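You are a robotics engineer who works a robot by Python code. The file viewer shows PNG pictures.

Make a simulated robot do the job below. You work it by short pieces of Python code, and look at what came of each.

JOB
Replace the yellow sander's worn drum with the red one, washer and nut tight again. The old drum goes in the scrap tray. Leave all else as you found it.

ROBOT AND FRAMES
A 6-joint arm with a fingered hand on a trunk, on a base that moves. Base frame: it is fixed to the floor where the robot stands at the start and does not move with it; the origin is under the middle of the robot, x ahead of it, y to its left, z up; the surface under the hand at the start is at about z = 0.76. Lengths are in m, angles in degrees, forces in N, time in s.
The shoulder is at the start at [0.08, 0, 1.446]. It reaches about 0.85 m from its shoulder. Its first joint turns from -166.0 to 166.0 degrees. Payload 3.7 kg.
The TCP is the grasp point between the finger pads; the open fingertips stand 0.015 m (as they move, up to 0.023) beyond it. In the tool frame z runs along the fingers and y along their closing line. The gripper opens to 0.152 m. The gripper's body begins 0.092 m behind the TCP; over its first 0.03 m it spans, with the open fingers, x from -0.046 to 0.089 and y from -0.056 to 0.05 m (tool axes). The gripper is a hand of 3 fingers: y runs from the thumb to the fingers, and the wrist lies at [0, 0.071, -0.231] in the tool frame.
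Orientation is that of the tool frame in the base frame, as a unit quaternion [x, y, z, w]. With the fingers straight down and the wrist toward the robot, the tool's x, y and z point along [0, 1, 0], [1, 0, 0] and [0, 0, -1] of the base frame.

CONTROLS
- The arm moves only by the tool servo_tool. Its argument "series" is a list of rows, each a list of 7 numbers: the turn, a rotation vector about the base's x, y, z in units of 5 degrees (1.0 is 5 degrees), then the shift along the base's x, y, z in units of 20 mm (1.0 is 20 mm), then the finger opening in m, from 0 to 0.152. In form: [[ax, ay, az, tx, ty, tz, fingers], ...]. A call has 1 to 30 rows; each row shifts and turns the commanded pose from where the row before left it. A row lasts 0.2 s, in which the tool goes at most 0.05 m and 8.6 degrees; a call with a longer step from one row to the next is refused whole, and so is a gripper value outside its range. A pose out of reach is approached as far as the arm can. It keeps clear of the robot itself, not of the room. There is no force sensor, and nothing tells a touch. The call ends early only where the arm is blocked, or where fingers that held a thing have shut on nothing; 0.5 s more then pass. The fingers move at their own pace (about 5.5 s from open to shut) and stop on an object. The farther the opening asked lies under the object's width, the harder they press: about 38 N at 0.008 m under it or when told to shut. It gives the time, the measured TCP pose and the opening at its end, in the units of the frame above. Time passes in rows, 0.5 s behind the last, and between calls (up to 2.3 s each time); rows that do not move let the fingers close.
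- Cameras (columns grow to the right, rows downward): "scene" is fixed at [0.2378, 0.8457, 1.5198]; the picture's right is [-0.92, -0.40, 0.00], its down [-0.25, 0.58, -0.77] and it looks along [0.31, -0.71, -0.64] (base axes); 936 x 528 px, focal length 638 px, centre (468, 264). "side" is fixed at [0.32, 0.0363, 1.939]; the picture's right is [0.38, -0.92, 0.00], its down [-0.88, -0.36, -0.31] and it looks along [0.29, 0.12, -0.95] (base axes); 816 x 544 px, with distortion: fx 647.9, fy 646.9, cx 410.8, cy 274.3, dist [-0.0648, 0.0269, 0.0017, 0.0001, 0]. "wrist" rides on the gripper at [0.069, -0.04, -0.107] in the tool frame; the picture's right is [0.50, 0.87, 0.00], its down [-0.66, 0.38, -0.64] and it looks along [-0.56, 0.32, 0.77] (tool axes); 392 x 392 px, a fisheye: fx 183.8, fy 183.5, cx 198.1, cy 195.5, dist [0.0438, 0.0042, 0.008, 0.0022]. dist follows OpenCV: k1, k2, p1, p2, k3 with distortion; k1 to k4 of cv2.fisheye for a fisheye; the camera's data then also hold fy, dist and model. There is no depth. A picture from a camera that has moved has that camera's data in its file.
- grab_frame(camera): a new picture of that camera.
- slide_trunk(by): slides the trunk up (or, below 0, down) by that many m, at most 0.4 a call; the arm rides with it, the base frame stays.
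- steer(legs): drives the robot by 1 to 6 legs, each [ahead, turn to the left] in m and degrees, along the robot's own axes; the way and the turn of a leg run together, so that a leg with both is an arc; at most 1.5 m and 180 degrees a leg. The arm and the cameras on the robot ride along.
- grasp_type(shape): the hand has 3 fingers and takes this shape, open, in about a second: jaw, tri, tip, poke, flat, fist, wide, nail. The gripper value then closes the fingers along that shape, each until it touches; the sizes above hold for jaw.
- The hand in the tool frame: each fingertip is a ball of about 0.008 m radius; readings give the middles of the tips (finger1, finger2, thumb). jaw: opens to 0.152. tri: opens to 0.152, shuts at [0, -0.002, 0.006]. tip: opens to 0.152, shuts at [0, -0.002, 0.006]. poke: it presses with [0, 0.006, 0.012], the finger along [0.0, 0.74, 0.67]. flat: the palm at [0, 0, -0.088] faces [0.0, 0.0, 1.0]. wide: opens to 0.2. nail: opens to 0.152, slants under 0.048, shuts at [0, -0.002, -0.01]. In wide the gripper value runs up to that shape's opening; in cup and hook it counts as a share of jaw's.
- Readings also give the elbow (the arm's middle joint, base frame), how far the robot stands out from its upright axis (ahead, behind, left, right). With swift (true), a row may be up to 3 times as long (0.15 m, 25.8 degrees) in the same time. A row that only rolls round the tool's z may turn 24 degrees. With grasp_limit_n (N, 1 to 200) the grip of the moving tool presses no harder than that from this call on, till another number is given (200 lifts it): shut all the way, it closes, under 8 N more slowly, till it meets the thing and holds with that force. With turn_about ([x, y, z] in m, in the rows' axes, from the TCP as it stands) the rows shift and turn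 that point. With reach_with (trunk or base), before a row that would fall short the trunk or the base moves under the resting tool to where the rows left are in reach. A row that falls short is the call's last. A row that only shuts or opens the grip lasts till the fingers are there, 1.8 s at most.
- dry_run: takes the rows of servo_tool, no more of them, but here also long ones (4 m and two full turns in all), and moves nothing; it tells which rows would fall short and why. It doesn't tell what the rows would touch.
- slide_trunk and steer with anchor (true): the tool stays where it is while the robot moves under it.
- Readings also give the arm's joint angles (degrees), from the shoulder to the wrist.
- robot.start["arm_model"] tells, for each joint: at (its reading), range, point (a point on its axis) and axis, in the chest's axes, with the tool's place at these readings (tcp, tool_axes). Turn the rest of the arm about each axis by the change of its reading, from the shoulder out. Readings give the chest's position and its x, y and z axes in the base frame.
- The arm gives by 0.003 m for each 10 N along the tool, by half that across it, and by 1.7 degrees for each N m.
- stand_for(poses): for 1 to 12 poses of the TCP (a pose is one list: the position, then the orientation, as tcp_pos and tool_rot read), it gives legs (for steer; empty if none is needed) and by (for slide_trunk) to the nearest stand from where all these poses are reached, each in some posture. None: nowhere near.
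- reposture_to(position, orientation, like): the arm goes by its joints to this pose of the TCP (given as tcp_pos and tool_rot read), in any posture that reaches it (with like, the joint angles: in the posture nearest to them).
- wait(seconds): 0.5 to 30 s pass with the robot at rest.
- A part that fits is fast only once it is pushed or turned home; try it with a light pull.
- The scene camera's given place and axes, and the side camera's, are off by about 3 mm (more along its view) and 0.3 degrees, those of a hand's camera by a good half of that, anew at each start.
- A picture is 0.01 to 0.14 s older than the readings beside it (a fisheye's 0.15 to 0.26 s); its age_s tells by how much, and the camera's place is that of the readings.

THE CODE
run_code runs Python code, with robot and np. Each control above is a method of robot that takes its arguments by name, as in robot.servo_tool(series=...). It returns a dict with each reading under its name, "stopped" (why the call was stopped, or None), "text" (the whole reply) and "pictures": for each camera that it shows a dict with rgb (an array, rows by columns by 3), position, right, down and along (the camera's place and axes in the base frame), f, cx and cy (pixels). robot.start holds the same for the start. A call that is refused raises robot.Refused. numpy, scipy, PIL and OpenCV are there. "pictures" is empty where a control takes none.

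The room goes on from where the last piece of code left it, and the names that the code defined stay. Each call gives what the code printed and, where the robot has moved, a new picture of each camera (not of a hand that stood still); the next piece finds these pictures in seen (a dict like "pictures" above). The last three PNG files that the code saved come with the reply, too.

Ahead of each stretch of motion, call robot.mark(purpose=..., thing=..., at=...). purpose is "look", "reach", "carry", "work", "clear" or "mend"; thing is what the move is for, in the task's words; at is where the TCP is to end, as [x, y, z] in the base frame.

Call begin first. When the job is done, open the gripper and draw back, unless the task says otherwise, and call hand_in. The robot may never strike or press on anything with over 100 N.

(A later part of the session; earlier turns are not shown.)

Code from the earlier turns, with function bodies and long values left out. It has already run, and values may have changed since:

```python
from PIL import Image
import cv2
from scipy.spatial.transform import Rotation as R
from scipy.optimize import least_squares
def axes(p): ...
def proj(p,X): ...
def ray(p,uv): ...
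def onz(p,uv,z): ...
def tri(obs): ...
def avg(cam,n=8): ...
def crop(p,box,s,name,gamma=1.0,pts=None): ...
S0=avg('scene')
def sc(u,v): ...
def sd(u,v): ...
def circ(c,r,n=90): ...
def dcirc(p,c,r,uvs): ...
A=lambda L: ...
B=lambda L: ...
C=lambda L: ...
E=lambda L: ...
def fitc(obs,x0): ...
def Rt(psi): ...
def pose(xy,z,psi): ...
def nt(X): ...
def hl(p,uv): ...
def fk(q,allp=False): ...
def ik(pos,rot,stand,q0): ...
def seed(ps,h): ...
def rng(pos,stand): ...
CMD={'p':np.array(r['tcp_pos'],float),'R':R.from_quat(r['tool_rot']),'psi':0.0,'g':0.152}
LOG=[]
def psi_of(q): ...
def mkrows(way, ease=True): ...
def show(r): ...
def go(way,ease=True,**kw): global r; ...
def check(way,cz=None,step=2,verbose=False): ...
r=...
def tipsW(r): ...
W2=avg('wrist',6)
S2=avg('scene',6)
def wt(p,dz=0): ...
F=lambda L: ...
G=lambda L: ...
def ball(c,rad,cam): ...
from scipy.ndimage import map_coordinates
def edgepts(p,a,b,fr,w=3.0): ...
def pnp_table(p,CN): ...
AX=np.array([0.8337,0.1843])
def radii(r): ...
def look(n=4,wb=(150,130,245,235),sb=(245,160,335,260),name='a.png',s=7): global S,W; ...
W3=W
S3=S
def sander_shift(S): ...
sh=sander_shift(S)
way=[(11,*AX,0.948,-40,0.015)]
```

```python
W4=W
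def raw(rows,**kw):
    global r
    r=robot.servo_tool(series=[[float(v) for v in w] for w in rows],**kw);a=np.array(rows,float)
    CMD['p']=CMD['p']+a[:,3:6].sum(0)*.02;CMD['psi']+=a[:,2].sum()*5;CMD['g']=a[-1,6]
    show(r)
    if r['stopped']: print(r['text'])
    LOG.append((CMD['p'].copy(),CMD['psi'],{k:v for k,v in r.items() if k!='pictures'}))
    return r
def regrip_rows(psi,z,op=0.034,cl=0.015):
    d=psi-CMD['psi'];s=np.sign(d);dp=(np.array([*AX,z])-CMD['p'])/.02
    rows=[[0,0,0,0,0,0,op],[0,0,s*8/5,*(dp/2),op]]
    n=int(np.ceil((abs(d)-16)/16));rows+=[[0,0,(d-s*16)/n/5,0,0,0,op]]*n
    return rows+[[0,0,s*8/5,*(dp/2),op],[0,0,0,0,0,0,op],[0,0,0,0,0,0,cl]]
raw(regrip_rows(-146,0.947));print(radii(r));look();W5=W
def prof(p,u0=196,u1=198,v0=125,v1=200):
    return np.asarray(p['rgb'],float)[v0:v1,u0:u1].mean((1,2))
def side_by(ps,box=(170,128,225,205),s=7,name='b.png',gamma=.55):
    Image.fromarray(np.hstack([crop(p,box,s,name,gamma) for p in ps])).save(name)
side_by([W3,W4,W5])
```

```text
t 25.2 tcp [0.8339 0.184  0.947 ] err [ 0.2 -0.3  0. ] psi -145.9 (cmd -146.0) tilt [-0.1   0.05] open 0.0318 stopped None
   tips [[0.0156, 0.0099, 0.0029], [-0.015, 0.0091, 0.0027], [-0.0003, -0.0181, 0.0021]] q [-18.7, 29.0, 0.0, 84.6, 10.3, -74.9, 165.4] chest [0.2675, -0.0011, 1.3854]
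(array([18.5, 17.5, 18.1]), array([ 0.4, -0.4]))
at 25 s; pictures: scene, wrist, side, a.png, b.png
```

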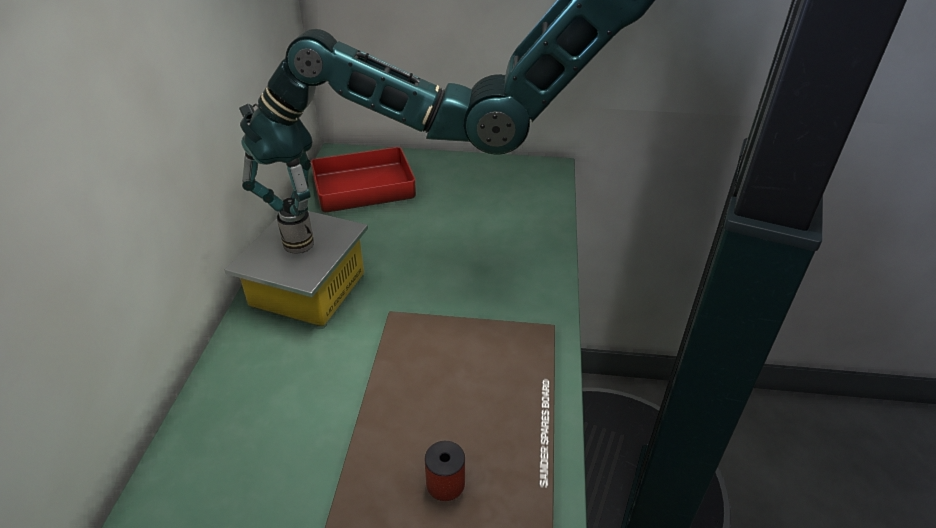

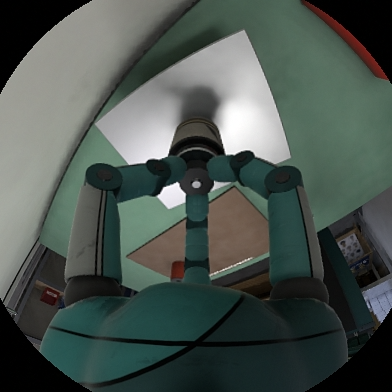

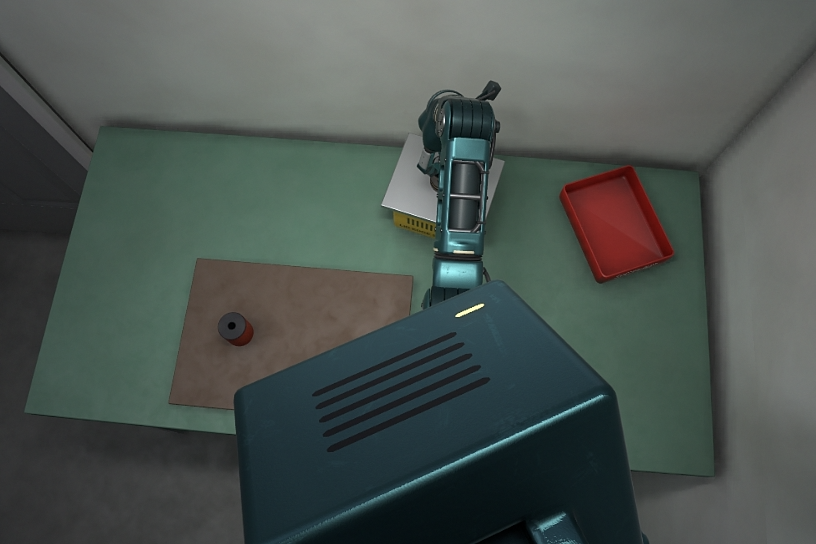

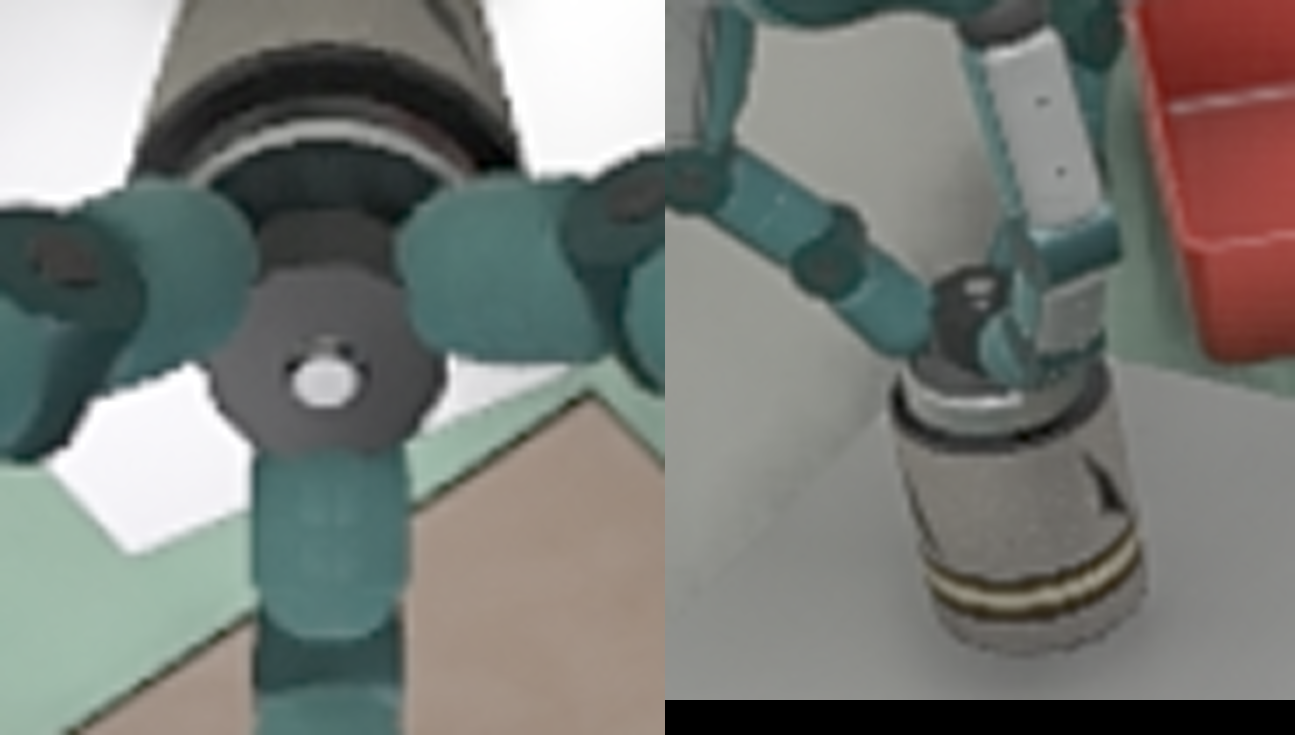

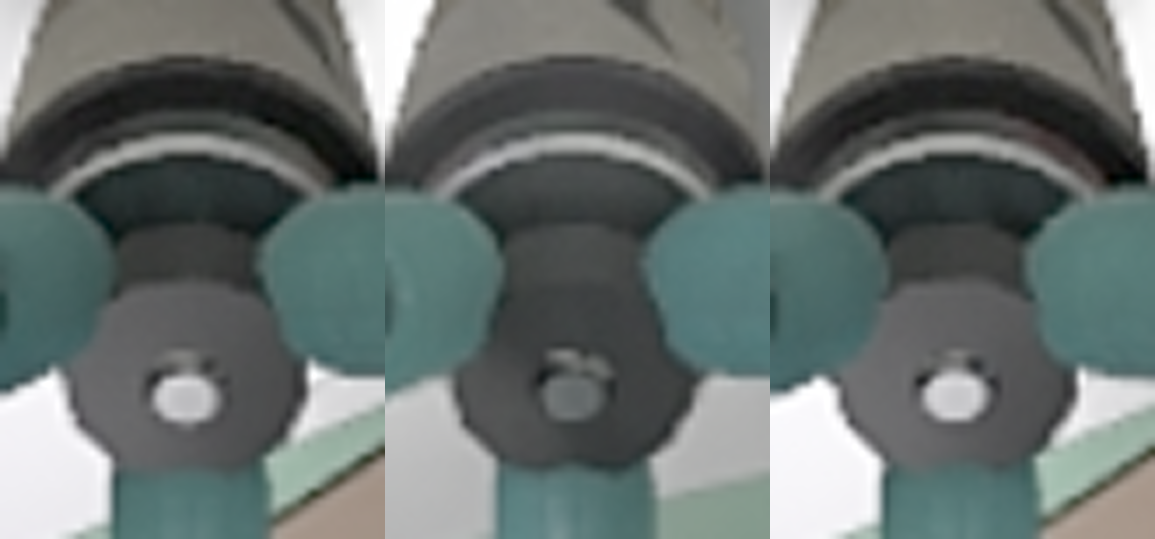

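```python
W5=avg('wrist',10)
def edges(p,u0=195,u1=199,v0=128,v1=200,th=3):
    y=np.asarray(p['rgb'],float)[v0:v1,u0:u1].mean((1,2));y=255*(y/255)**.6;d=np.diff(y);o=[]
    for i in range(1,len(d)-1):
        if abs(d[i])>th and abs(d[i])>=abs(d[i-1]) and abs(d[i])>abs(d[i+1]):
            w=np.clip(d[i-1:i+2]*np.sign(d[i]),0,None);o.append((round(float(v0+i+1+(w[2]-w[0])/w.sum()),2),int(d[i])))
    return o
for p in (W3,W4,W5): print(edges(p))
side_by([W3,W5],box=(176,155,218,200),s=16,gamma=.5)
```

```text
[(135.89, -61), (138.39, -20), (143.69, 25), (147.29, 81), (149.66, -83), (151.82, 4), (156.02, -3), (157.86, -4), (160.1, 16), (168.15, 15), (178.0, 24), (181.73, 74), (188.26, -71), (195.31, 6)]
[(135.87, -60), (143.76, 17), (147.21, 79), (149.59, -63), (155.46, -4), (160.08, 18), (168.23, -4), (178.1, 38), (180.41, -11), (182.0, 21), (188.02, -37), (194.86, 18)]
[(135.94, -58), (138.59, -15), (143.67, 28), (147.29, 79), (149.66, -83), (152.1, 8), (160.1, 16), (168.0, 14), (178.0, 19), (181.29, 51), (188.03, -90), (194.4, 3), (196.04, 3)]
at 25 s; pictures: b.png
```

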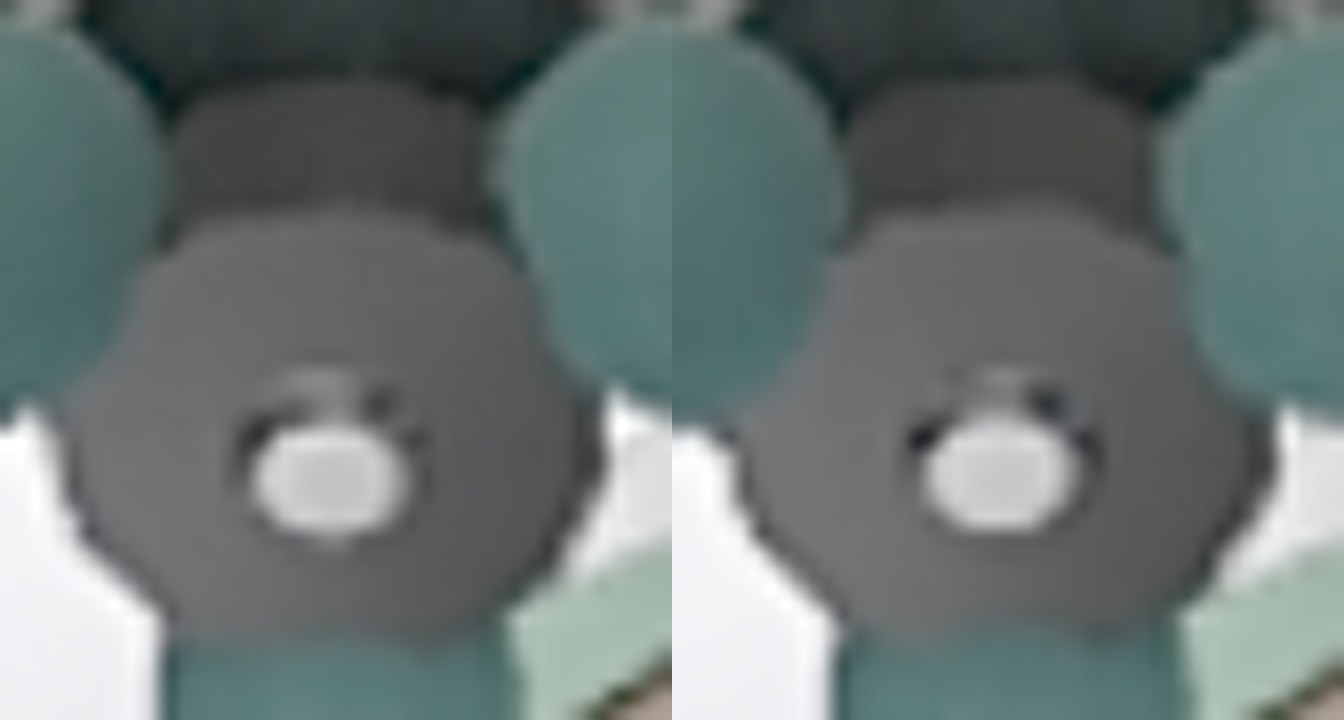

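```python
go([(10,*AX,0.9478,-64,0.015),(13,*AX,0.9503,-40,0.015)],ease=False);print(radii(r));look();print(sander_shift(S));print(edges(W));W6=W
```

```text
t 28.2 tcp [0.8326 0.1832 0.9474] err [-1.1 -1.1 -2.9] psi -39.9 (cmd -40.0) tilt [0.16 0.2 ] open 0.032 stopped None
   tips [[0.0156, 0.0099, 0.0029], [-0.015, 0.0091, 0.0027], [-0.0003, -0.0181, 0.0021]] q [-14.4, 52.5, 0.0, 39.3, 34.7, -113.3, 62.1] chest [0.2694, 0.0011, 1.3861]
(array([18.5, 17.5, 18.1]), array([0.3, 0.4]))
[[-0.26, -0.07], [-0.07, -0.04], [-0.05, -0.33]]
[(135.81, -51), (143.6, 13), (147.06, 84), (149.52, -52), (156.88, -4), (160.09, 17), (167.81, -4), (177.66, 40), (181.04, 36), (187.53, -18), (193.92, 25)]
at 28 s; pictures: scene, wrist, side, a.png
```

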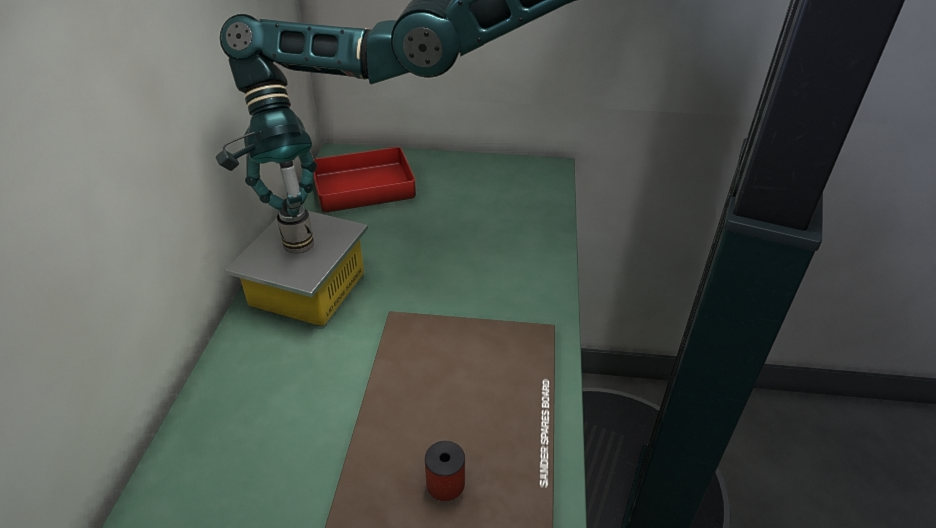

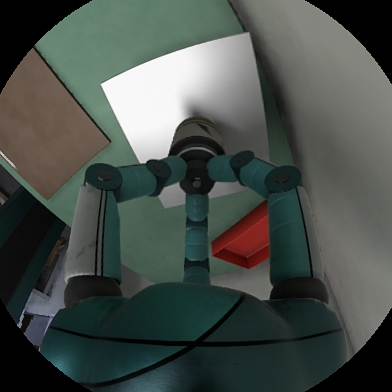

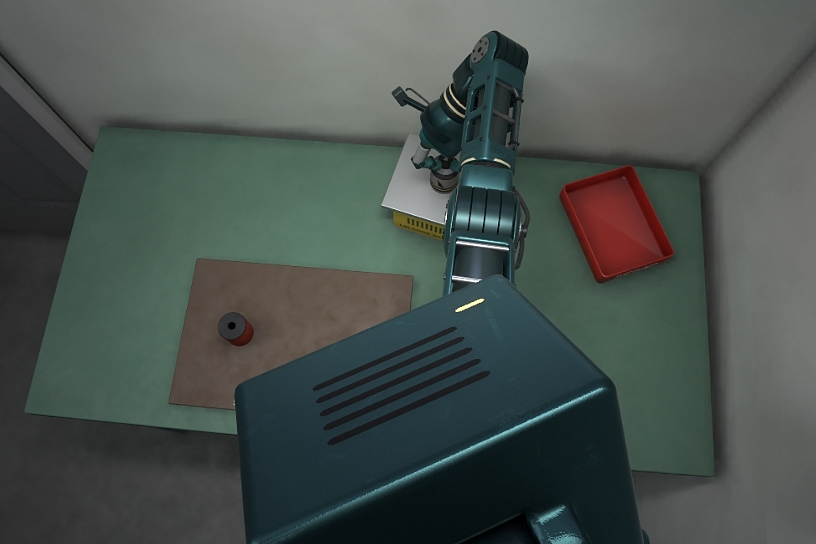

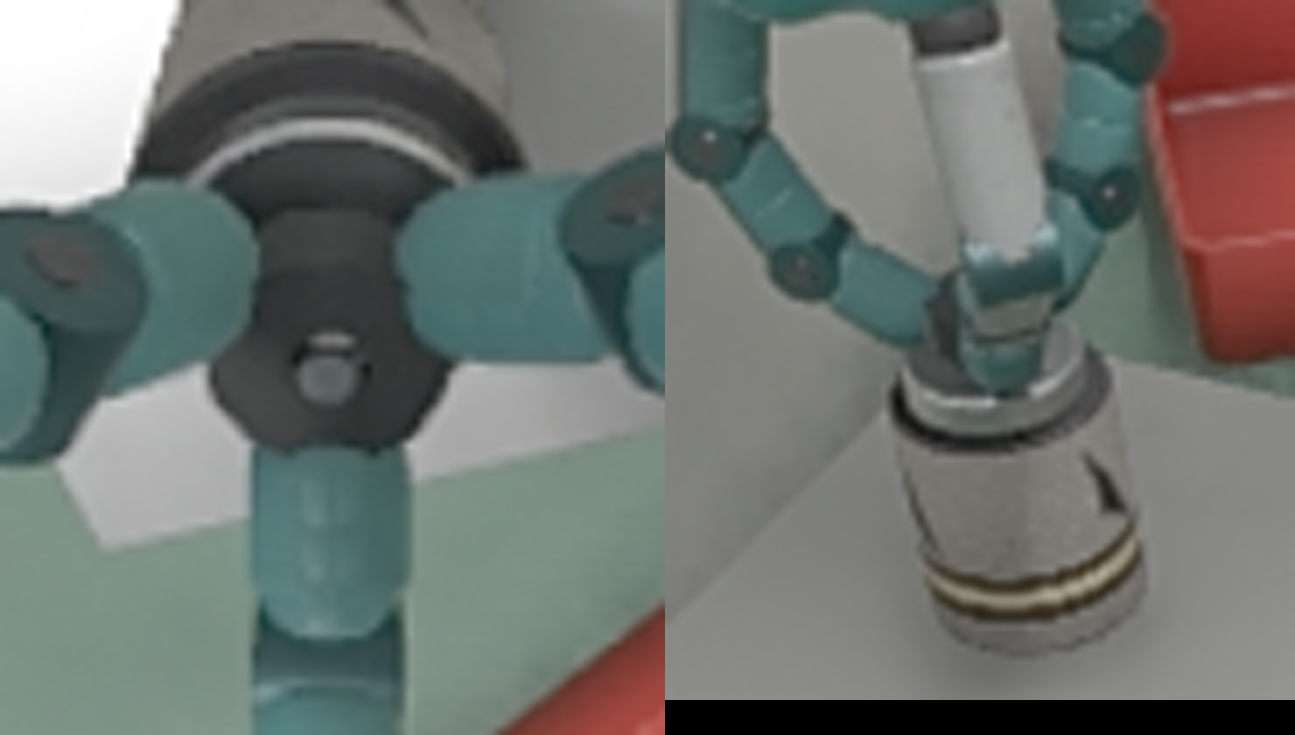

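```python
def ecc(a,b,box,mask=None):
    def g(p): return np.float32(np.asarray(p['rgb'],float).mean(2))
    A_,B_=cv2.GaussianBlur(g(a),(0,0),.7),cv2.GaussianBlur(g(b),(0,0),.7)
    v,u=np.mgrid[box[1]:box[3],box[0]:box[2]];t=A_[v,u].ravel()
    def f(x): return map_coordinates(B_,[v+x[1],u+x[0]],order=3).ravel()*x[2]+x[3]-t
    s=least_squares(f,[0.05,0.05,1,0.1],diff_step=1e-2);return s.x[:2].round(2),round(float(np.std(s.fun)),1)
for nm,box in [('stud',(190,180,203,191)),('rim near',(188,164,206,173)),('rim left',(177,184,186,193)),('rim right',(209,183,217,192)),('nut foot',(188,156,206,164)),('washer',(182,143,212,154)),('drum',(178,131,216,142)),('drum foot',(178,112,216,128))]:
    print(nm,ecc(W3,W5,box),ecc(W4,W6,box))
print(sander_shift(S3),sander_shift(S2))
print('tear',ecc(S3,S,(302,223,312,236)),'band',ecc(S3,S,(278,238,316,255)))
def enh(p,box,s=12,lo=None,hi=None):
    a=np.float32(np.asarray(p['rgb'],float)[box[1]:box[3],box[0]:box[2],0]);a=cv2.resize(a,None,fx=s,fy=s,interpolation=cv2.INTER_CUBIC)
    return np.uint8(np.clip((a-lo)/(hi-lo),0,1)*255)
box=(176,155,218,200)
Image.fromarray(np.vstack([np.hstack([enh(p,box,11,0,70) for p in (W2,W3,W5)]),np.hstack([enh(p,box,11,0,35) for p in (W2,W4,W6)])])).save('b.png')
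```

```text
stud (array([-0.08, -0.29]), 4.1) (array([-0.09, -0.59]), 3.5)
rim near (array([-0.05, -0.13]), 1.3) (array([ 0.03, -0.39]), 0.7)
rim left (array([ 0.04, -0.13]), 3.9) (array([-0.13, -0.94]), 4.1)
rim right (array([-0.22,  0.02]), 8.1) (array([-0.41, -0.05]), 2.9)
nut foot (array([ 0.05, -0.07]), 0.8) (array([ 0.26, -0.17]), 1.1)
washer (array([-0.22,  0.  ]), 3.6) (array([-0.11, -0.23]), 4.1)
drum (array([-0.33,  0.17]), 2.1) (array([-0.11, -0.16]), 2.1)
drum foot (array([-0.09,  0.31]), 2.3) (array([-0.29,  0.12]), 3.8)
[[-0.19, -0.05], [-0.03, -0.04], [-0.08, -0.29]] [[-0.18, -0.06], [-0.06, -0.03], [-0.08, -0.27]]
tear (array([ 0.36, -0.19]), 4.5) band (array([-0.22,  0.03]), 6.0)
at 28 s; pictures: b.png
```

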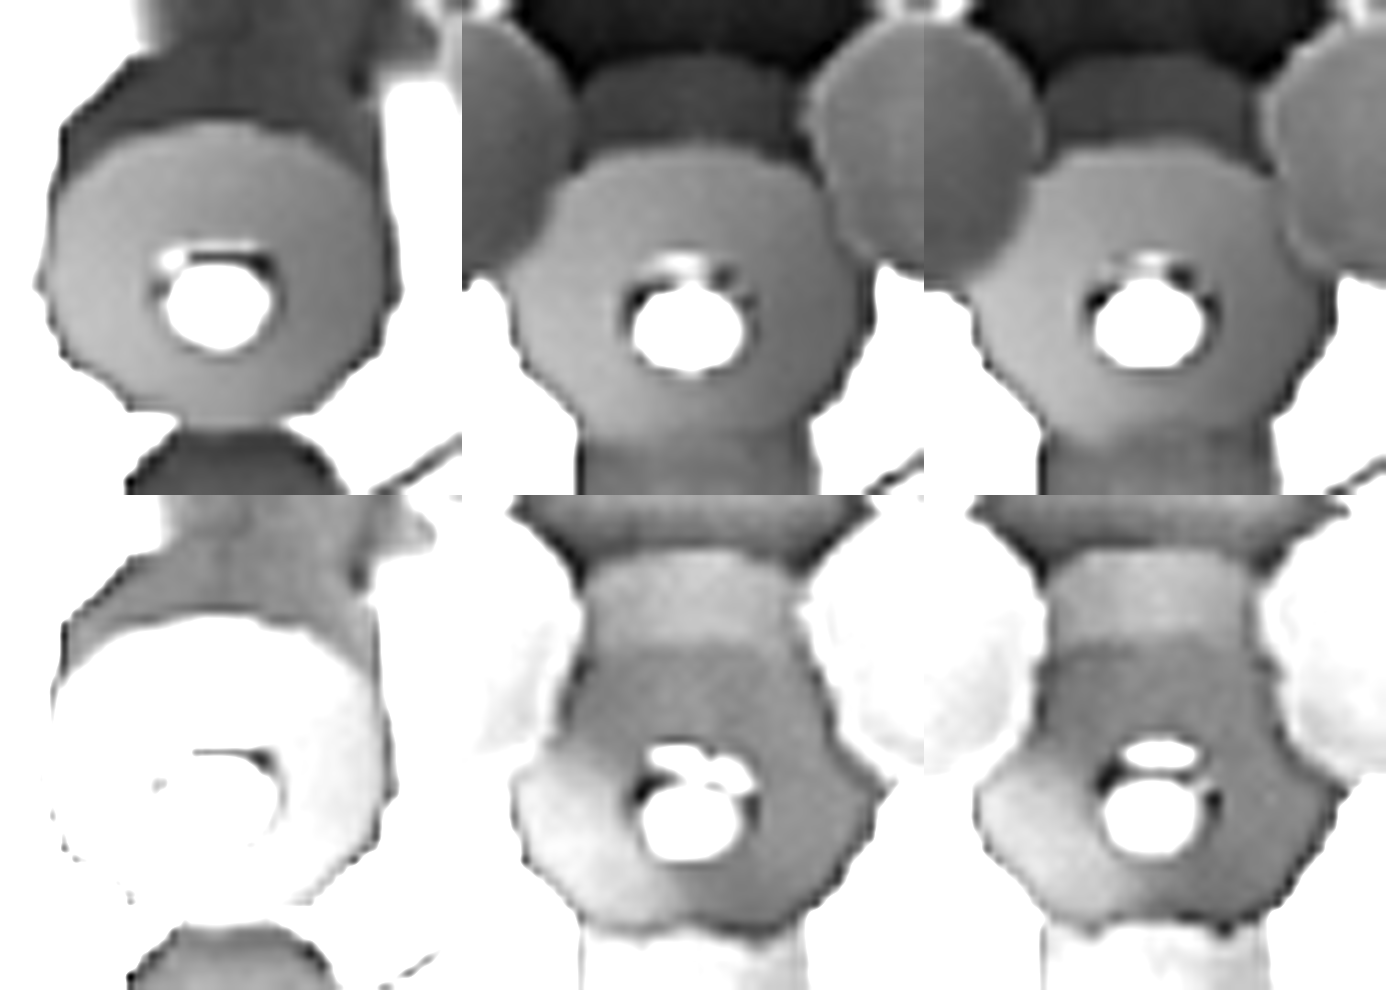

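```python
BOX=[('stud',(190,180,203,191)),('rim',(188,164,206,173)),('foot',(188,156,206,164)),('washer',(182,143,212,154)),('drum',(178,131,216,142))]
def cmp(a,b): print('  '.join('%s %s'%(n,ecc(a,b,bx)[0]) for n,bx in BOX))
raw(regrip_rows(-146,0.9465));Wa=avg('wrist',5);cmp(W3,Wa)
go([(10,*AX,0.947,-64,0.015),(13,*AX,0.9495,-40,0.015)],ease=False);look();cmp(W4,W);print(edges(W));W7=W
side_by([W3,Wa,W4,W],box=(176,150,218,200),s=9)
```

```text
t 31.2 tcp [0.8322 0.1832 0.9469] err [-1.5 -1.1  0.4] psi -145.9 (cmd -146.0) tilt [0.05 0.1 ] open 0.0318 stopped None
   tips [[0.0156, 0.0099, 0.0029], [-0.015, 0.0091, 0.0027], [-0.0007, -0.0174, 0.0029]] q [-18.7, 29.0, 0.0, 84.6, 10.2, -74.8, 165.5] chest [0.2687, -0.0002, 1.3866]
stud [-0.05 -0.61]  rim [-0.01 -0.46]  foot [-0.17 -0.16]  washer [-0.1  -0.23]  drum [-0.23 -0.  ]
t 34.2 tcp [0.8326 0.1833 0.9474] err [-1.1 -1.  -2.1] psi -39.9 (cmd -40.0) tilt [-0.3   0.11] open 0.0318 stopped None
   tips [[0.0156, 0.0099, 0.0029], [-0.015, 0.0091, 0.0027], [-0.0001, -0.0179, 0.0015]] q [-14.4, 53.6, 0.0, 36.6, 34.5, -112.4, 61.5] chest [0.2692, 0.0001, 1.3866]
stud [-0.16 -0.52]  rim [-0.04 -0.16]  foot [-0.42 -0.2 ]  washer [-0.02 -0.16]  drum [ 0.03 -0.15]
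[(135.8, -50), (143.61, 13), (147.13, 86), (149.56, -60), (155.11, -3), (157.89, -4), (160.07, 20), (168.12, -4), (177.78, 47), (181.09, 35), (187.71, -23), (193.94, 23)]
at 34 s; pictures: scene, wrist, side, a.png, b.png
```

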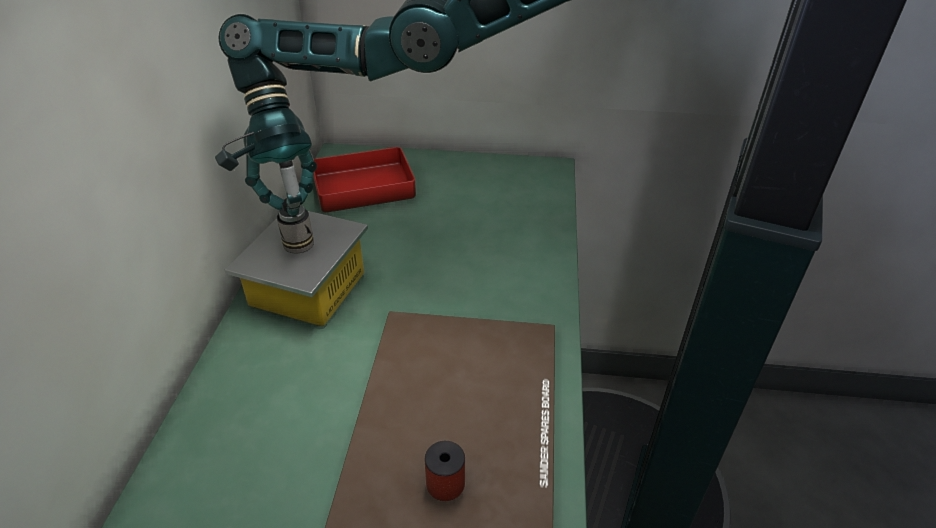

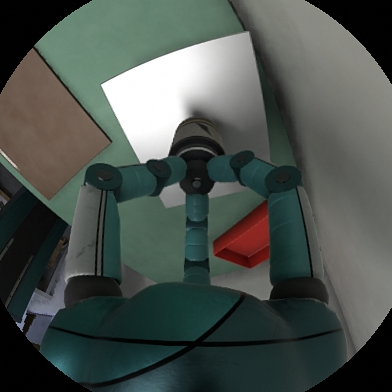

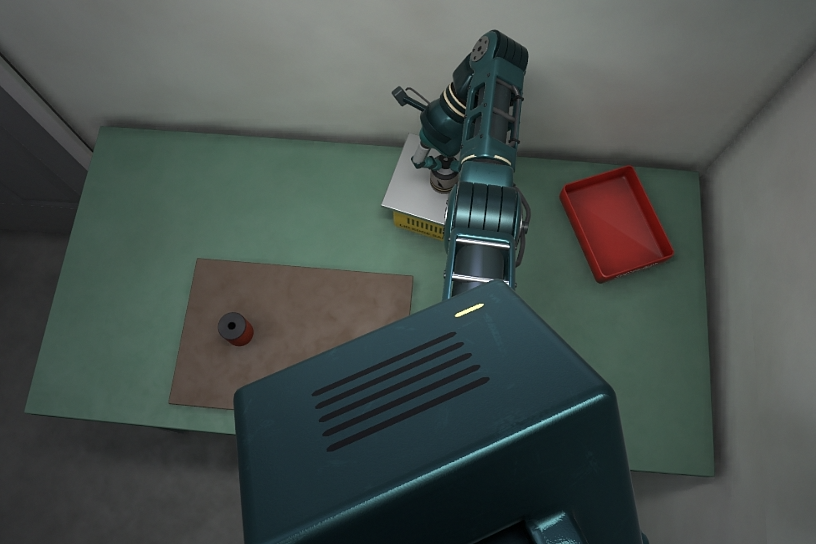

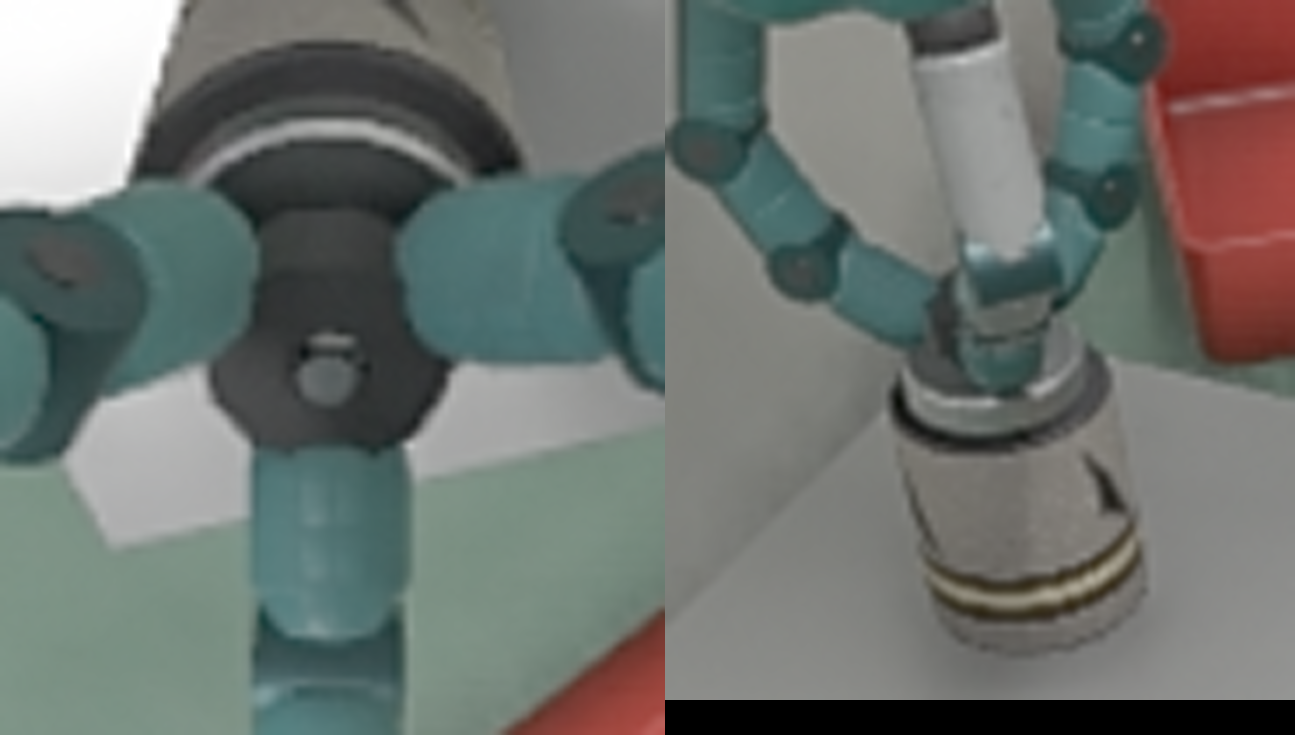

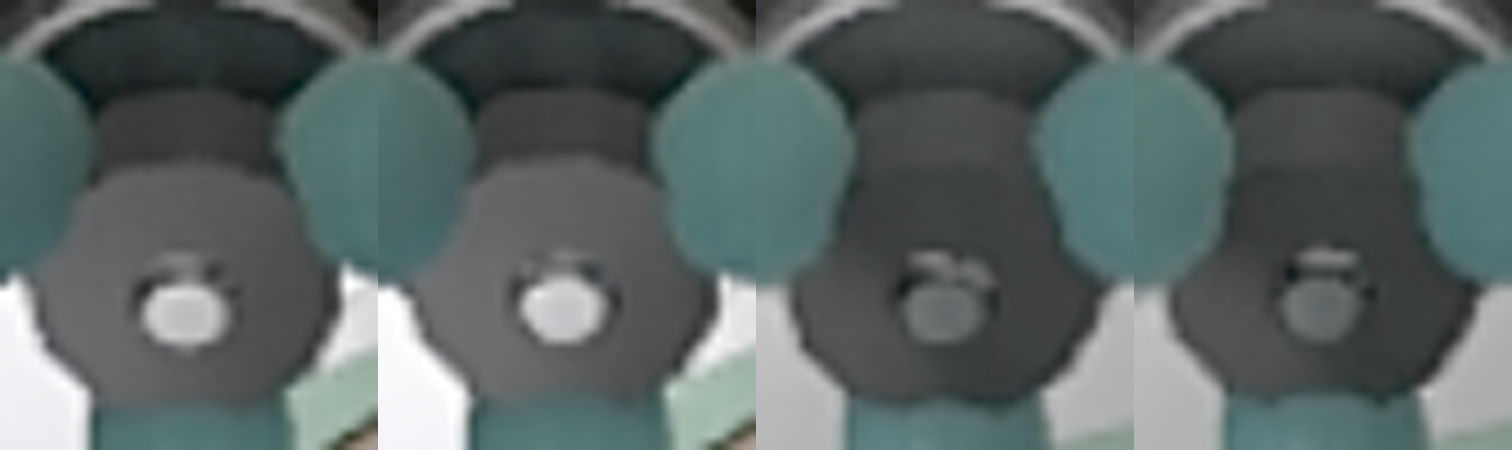

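```python
TURN=318
raw(regrip_rows(-150,0.9465))
go([(11,*AX,0.9472,-63.5,0.015),(14,*AX,0.9502,-40,0.015)],ease=False);TURN+=110;look();cmp(W4,W);print(edges(W));W8=W
side_by([W4,W6,W7,W],box=(176,150,218,200),s=9)
```

```text
t 37.2 tcp [0.8337 0.1839 0.9465] err [ 0.  -0.4  0. ] psi -150.0 (cmd -150.0) tilt [-0.06 -0.1 ] open 0.0314 stopped None
   tips [[0.0156, 0.0099, 0.0029], [-0.015, 0.0091, 0.0027], [0.0008, -0.0178, 0.0031]] q [-19.4, 28.8, 0.0, 84.8, 7.0, -74.2, 169.8] chest [0.2688, -0.0002, 1.3866]
t 40.6 tcp [0.8322 0.184  0.9481] err [-1.5 -0.3 -2.1] psi -39.9 (cmd -40.0) tilt [-0.15  0.06] open 0.0314 stopped None
   tips [[0.0156, 0.0099, 0.0029], [-0.015, 0.0091, 0.0027], [0.0, -0.0173, 0.0026]] q [-14.5, 52.8, 0.0, 38.4, 34.6, -113.0, 61.9] chest [0.2699, -0.0002, 1.3866]
stud [ 0.31 -0.11]  rim [0.14 0.2 ]  foot [-0.32  0.21]  washer [0.19 0.2 ]  drum [0.58 0.14]
[(135.99, -44), (143.73, 14), (147.34, 66), (149.65, -72), (155.94, -3), (160.28, 13), (168.49, -5), (178.65, 19), (182.0, 20), (187.95, -34), (194.3, 28)]
at 41 s; pictures: scene, wrist, side, a.png, b.png
```

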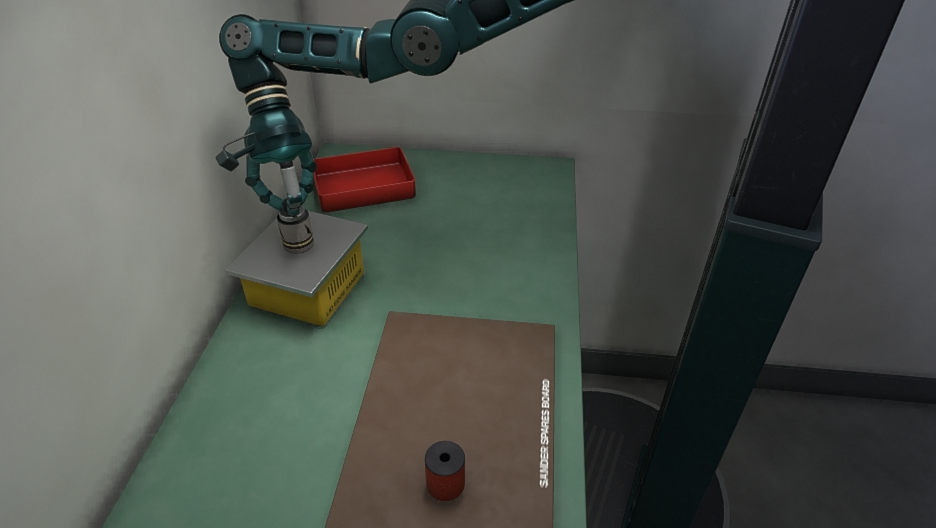

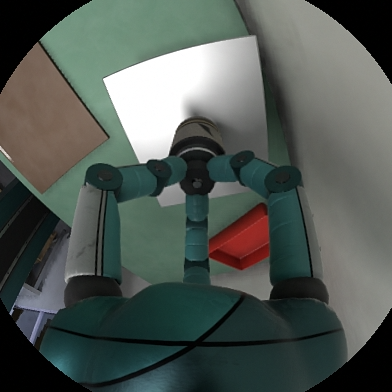

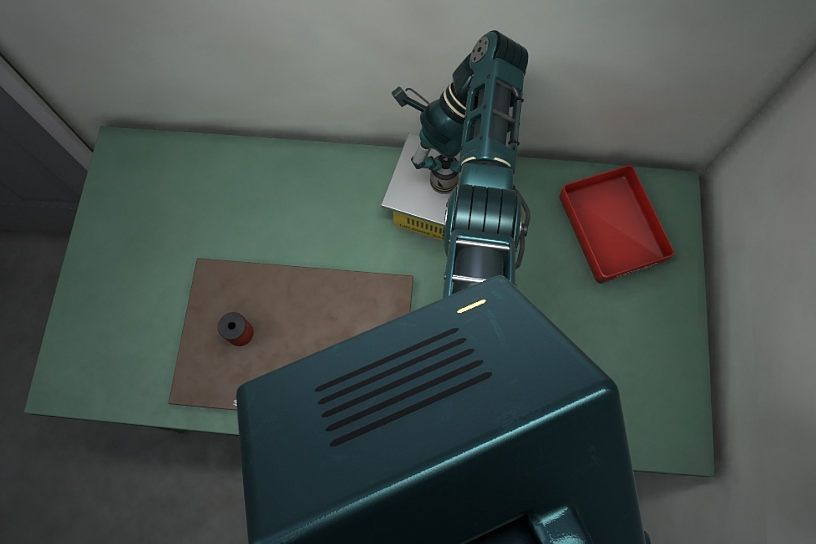

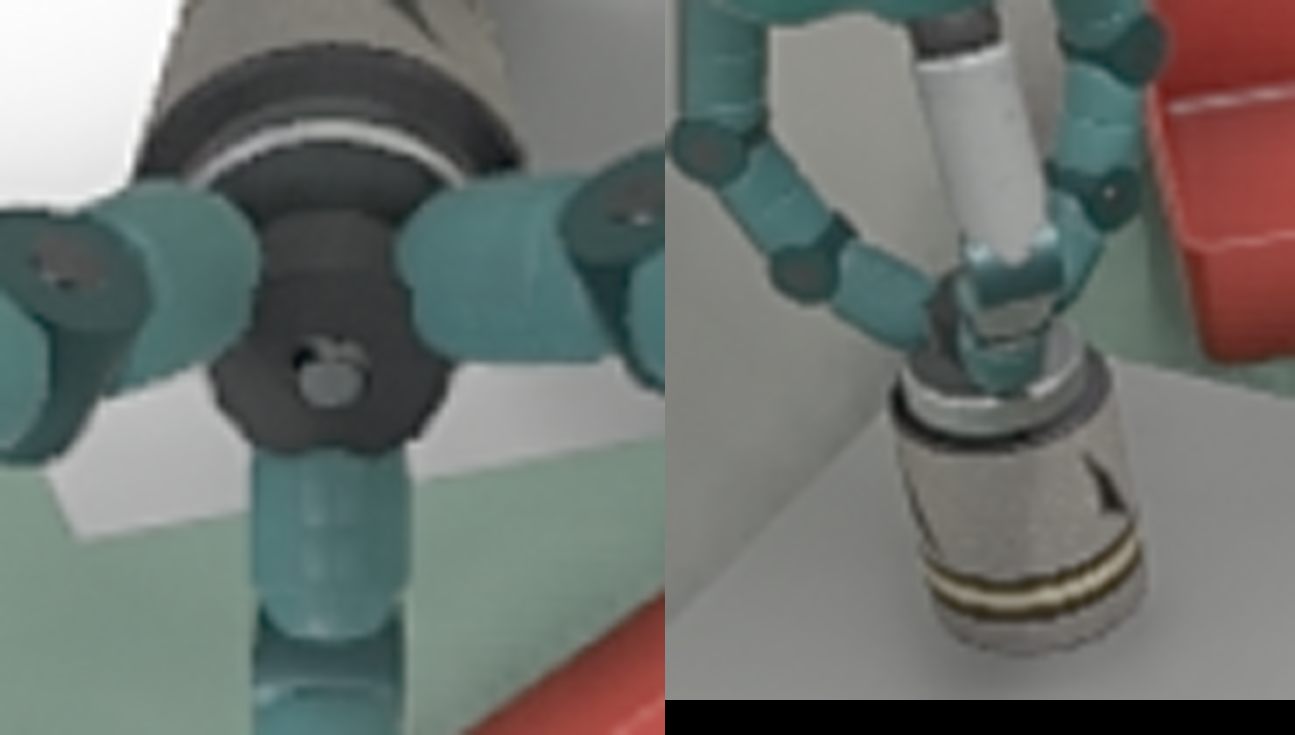

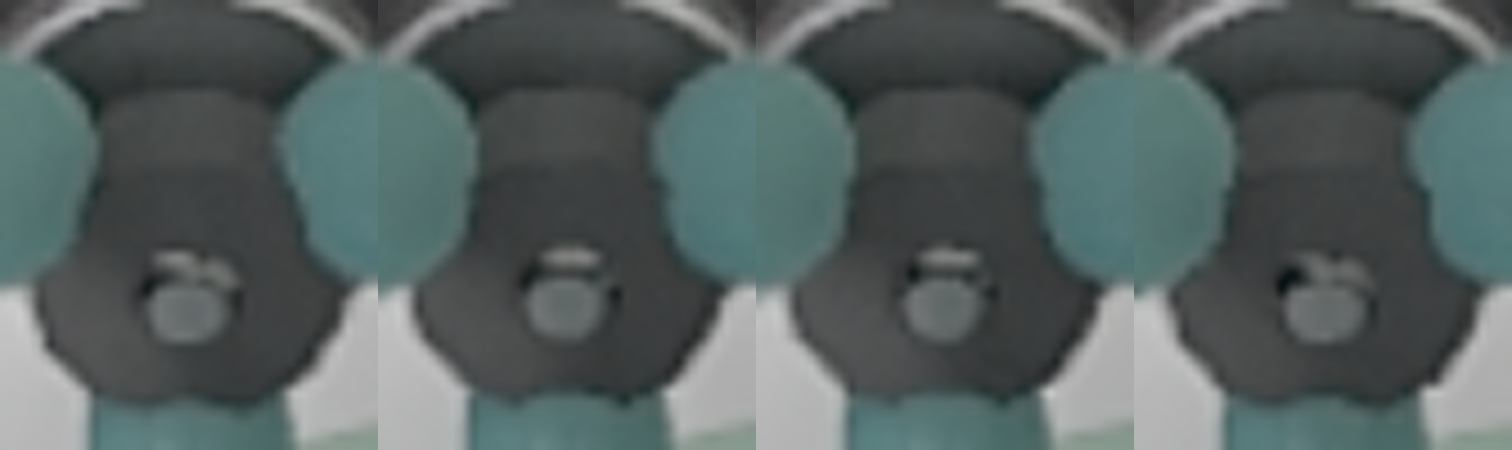

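```python
S8=S
go([(2,*AX,0.9532,-40,0.015),(3,*AX,0.9532,-40,0.015)],ease=False);look();cmp(W4,W);print(edges(W));W9=W;S9=S
print('hand',ecc(S8,S,(245,85,310,160)),'wrist',ecc(S8,S,(220,15,290,80)),'tips',ecc(S8,S,(262,190,305,217)),sander_shift(S))
side_by([W4,W8,W],box=(170,128,225,205),s=8)
```

```text
t 41.3 tcp [0.8323 0.1841 0.9485] err [-1.4 -0.2 -4.7] psi -39.9 (cmd -40.0) tilt [-0.26  0.01] open 0.0314 stopped None
   tips [[0.0156, 0.0099, 0.0029], [-0.015, 0.0091, 0.0027], [0.0, -0.0173, 0.0026]] q [-14.5, 52.7, 0.0, 38.9, 34.6, -113.4, 62.2] chest [0.2701, 0.002, 1.3852]
stud [ 0.15 -0.41]  rim [ 0.26 -0.06]  foot [ 0.03 -0.06]  washer [ 0.05 -0.12]  drum [ 0.68 -0.16]
[(135.85, -57), (143.58, 12), (147.16, 85), (149.58, -66), (156.01, -4), (160.09, 20), (168.02, -4), (177.75, 32), (181.15, 33), (187.73, -21), (193.99, 26)]
hand (array([-0.41, -0.14]), 2.0) wrist (array([-0.59, -0.08]), 2.1) tips (array([-0.06, -0.08]), 1.5) [[-0.27, -0.1], [-0.08, -0.05], [-0.03, -0.33]]
at 41 s; pictures: scene, wrist, side, a.png, b.png
```

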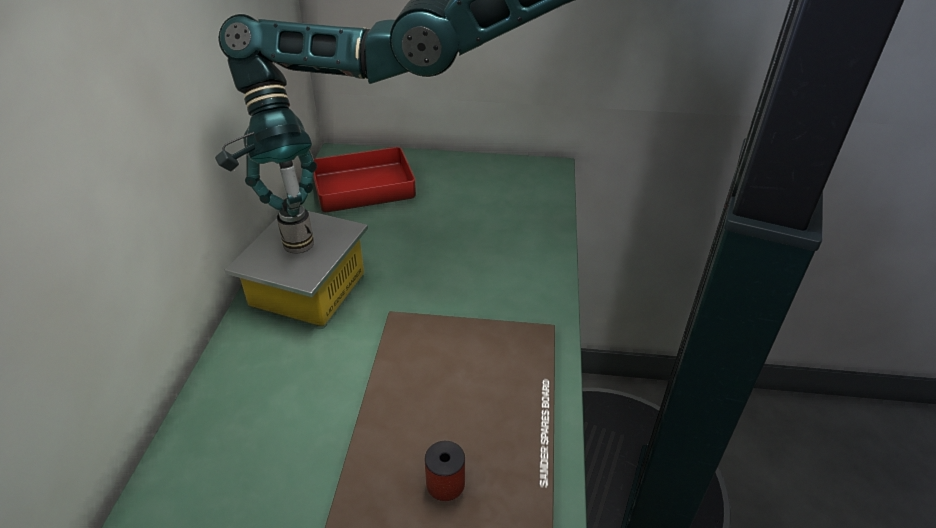

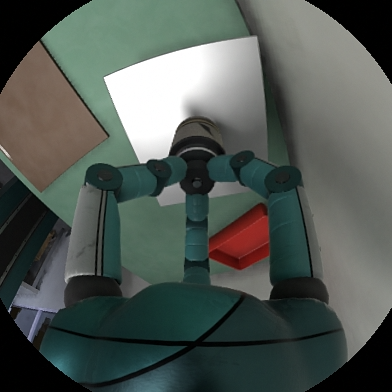

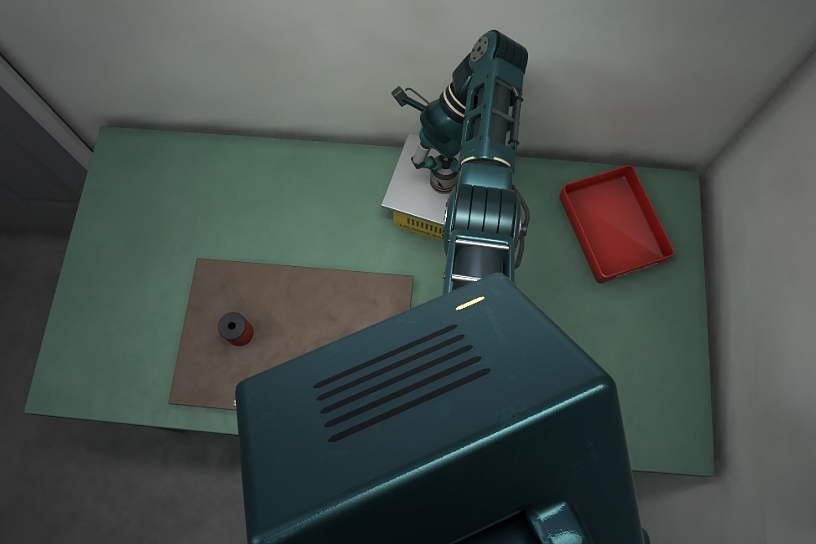

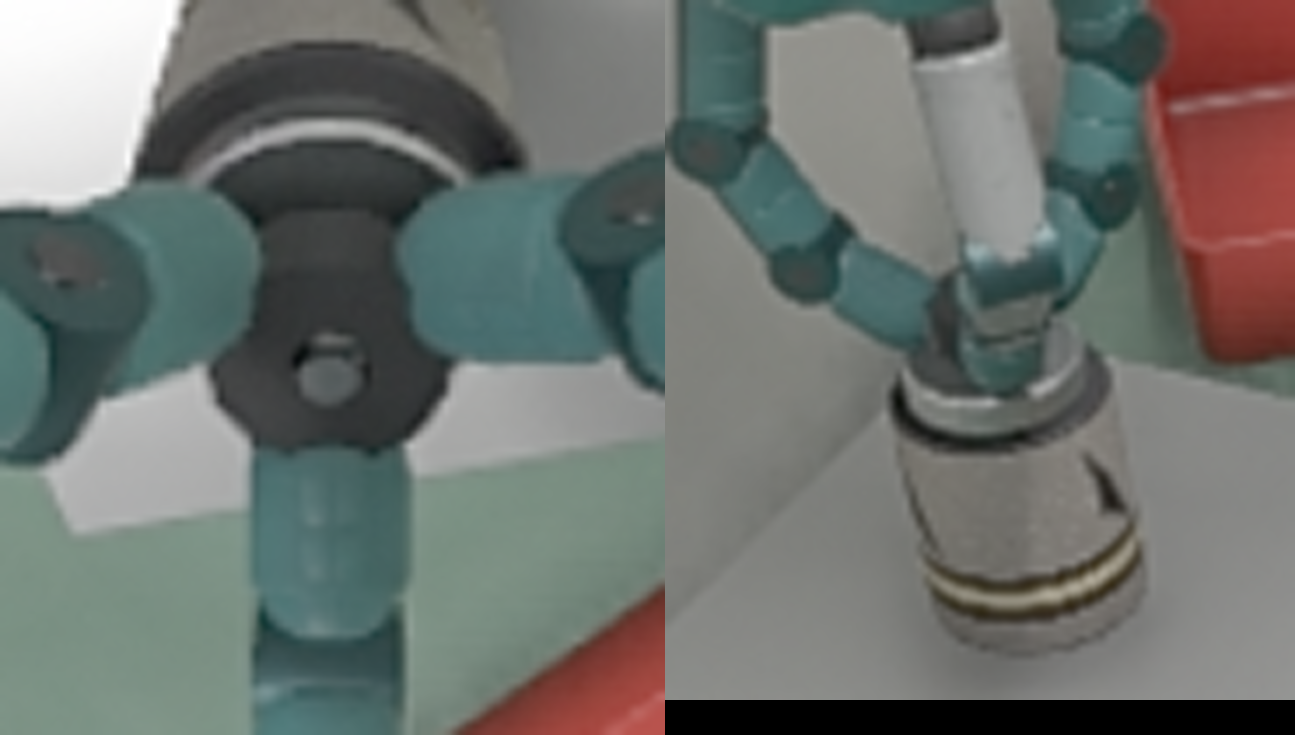

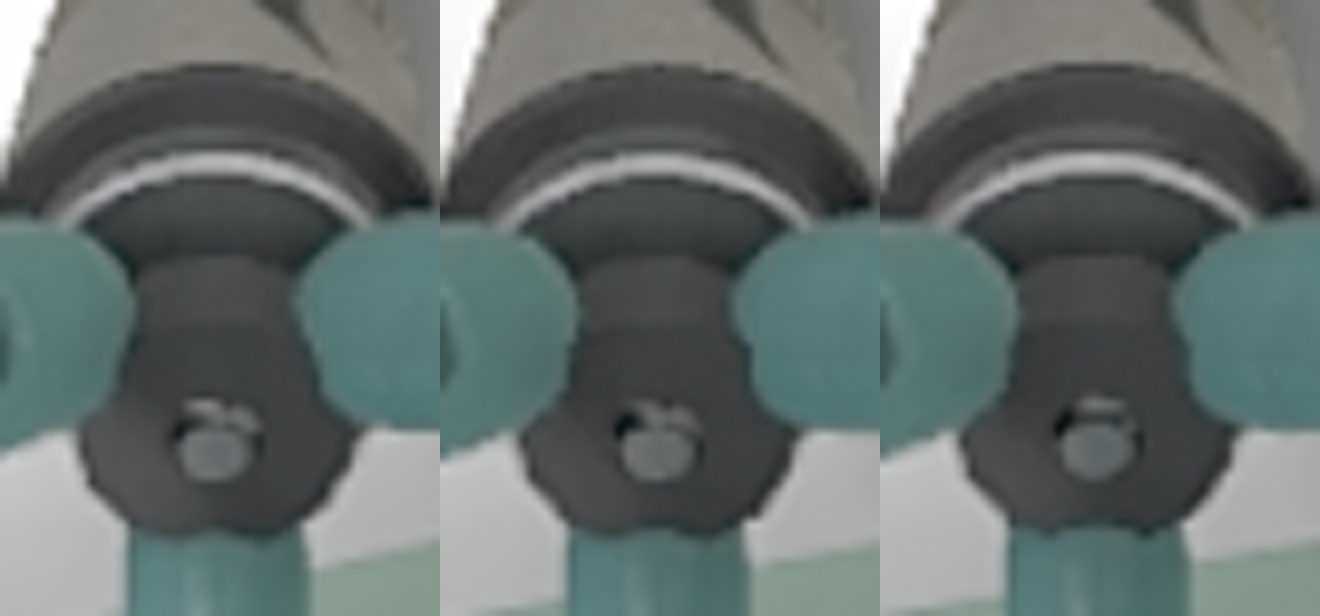

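```python
raw(regrip_rows(-150,0.946));Wb=avg('wrist',5);print(edges(Wb))
go([(2,*AX,0.950,-134.4,0.015),(14,*AX,0.9505,-40,0.015)],ease=False);TURN+=110;look();cmp(W4,W);print(edges(W),W['age_s']);W10=W;S10=S
print('hand',ecc(S9,S,(245,85,310,160)),'tips',ecc(S9,S,(262,190,305,217)))
side_by([Wb,W,W9],box=(170,128,225,205),s=8)
```

```text
t 44.4 tcp [0.8324 0.1839 0.9479] err [-1.3 -0.4  1.9] psi -150.4 (cmd -150.0) tilt [0.31 0.08] open 0.0315 stopped None
   tips [[0.0156, 0.0099, 0.0029], [-0.015, 0.0091, 0.0027], [-0.0009, -0.0175, 0.002]] q [-19.4, 28.7, 0.0, 85.0, 6.8, -74.0, 170.1] chest [0.2674, -0.0008, 1.3864]
[(136.62, -45), (139.23, -17), (143.71, 24), (147.46, 52), (150.16, -61), (160.22, 14), (168.36, 16), (178.0, 16), (181.58, 76), (188.03, -105), (193.96, -4), (196.82, 3)]
t 47.6 tcp [0.8332 0.1841 0.9477] err [-0.5 -0.2 -2.8] psi -39.9 (cmd -40.0) tilt [0. 0.] open 0.0314 stopped None
   tips [[0.0156, 0.0099, 0.0029], [-0.015, 0.0091, 0.0027], [-0.0009, -0.0175, 0.002]] q [-14.5, 52.8, 0.0, 38.5, 34.7, -113.1, 62.1] chest [0.2693, 0.0001, 1.3857]
stud [-0.   -0.15]  rim [0.2  0.04]  foot [ 0.24 -0.02]  washer [ 0.21 -0.  ]  drum [0.15 0.1 ]
[(135.87, -60), (143.76, 18), (147.2, 78), (149.6, -63), (155.91, -4), (160.1, 15), (168.48, -5), (179.0, -17), (180.95, 35), (187.63, -22), (193.92, 24)] 0.239
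hand (array([ 0.17, -0.32]), 2.5) tips (array([-0.11, -0.19]), 2.6)
at 48 s; pictures: scene, wrist, side, a.png, b.png
```

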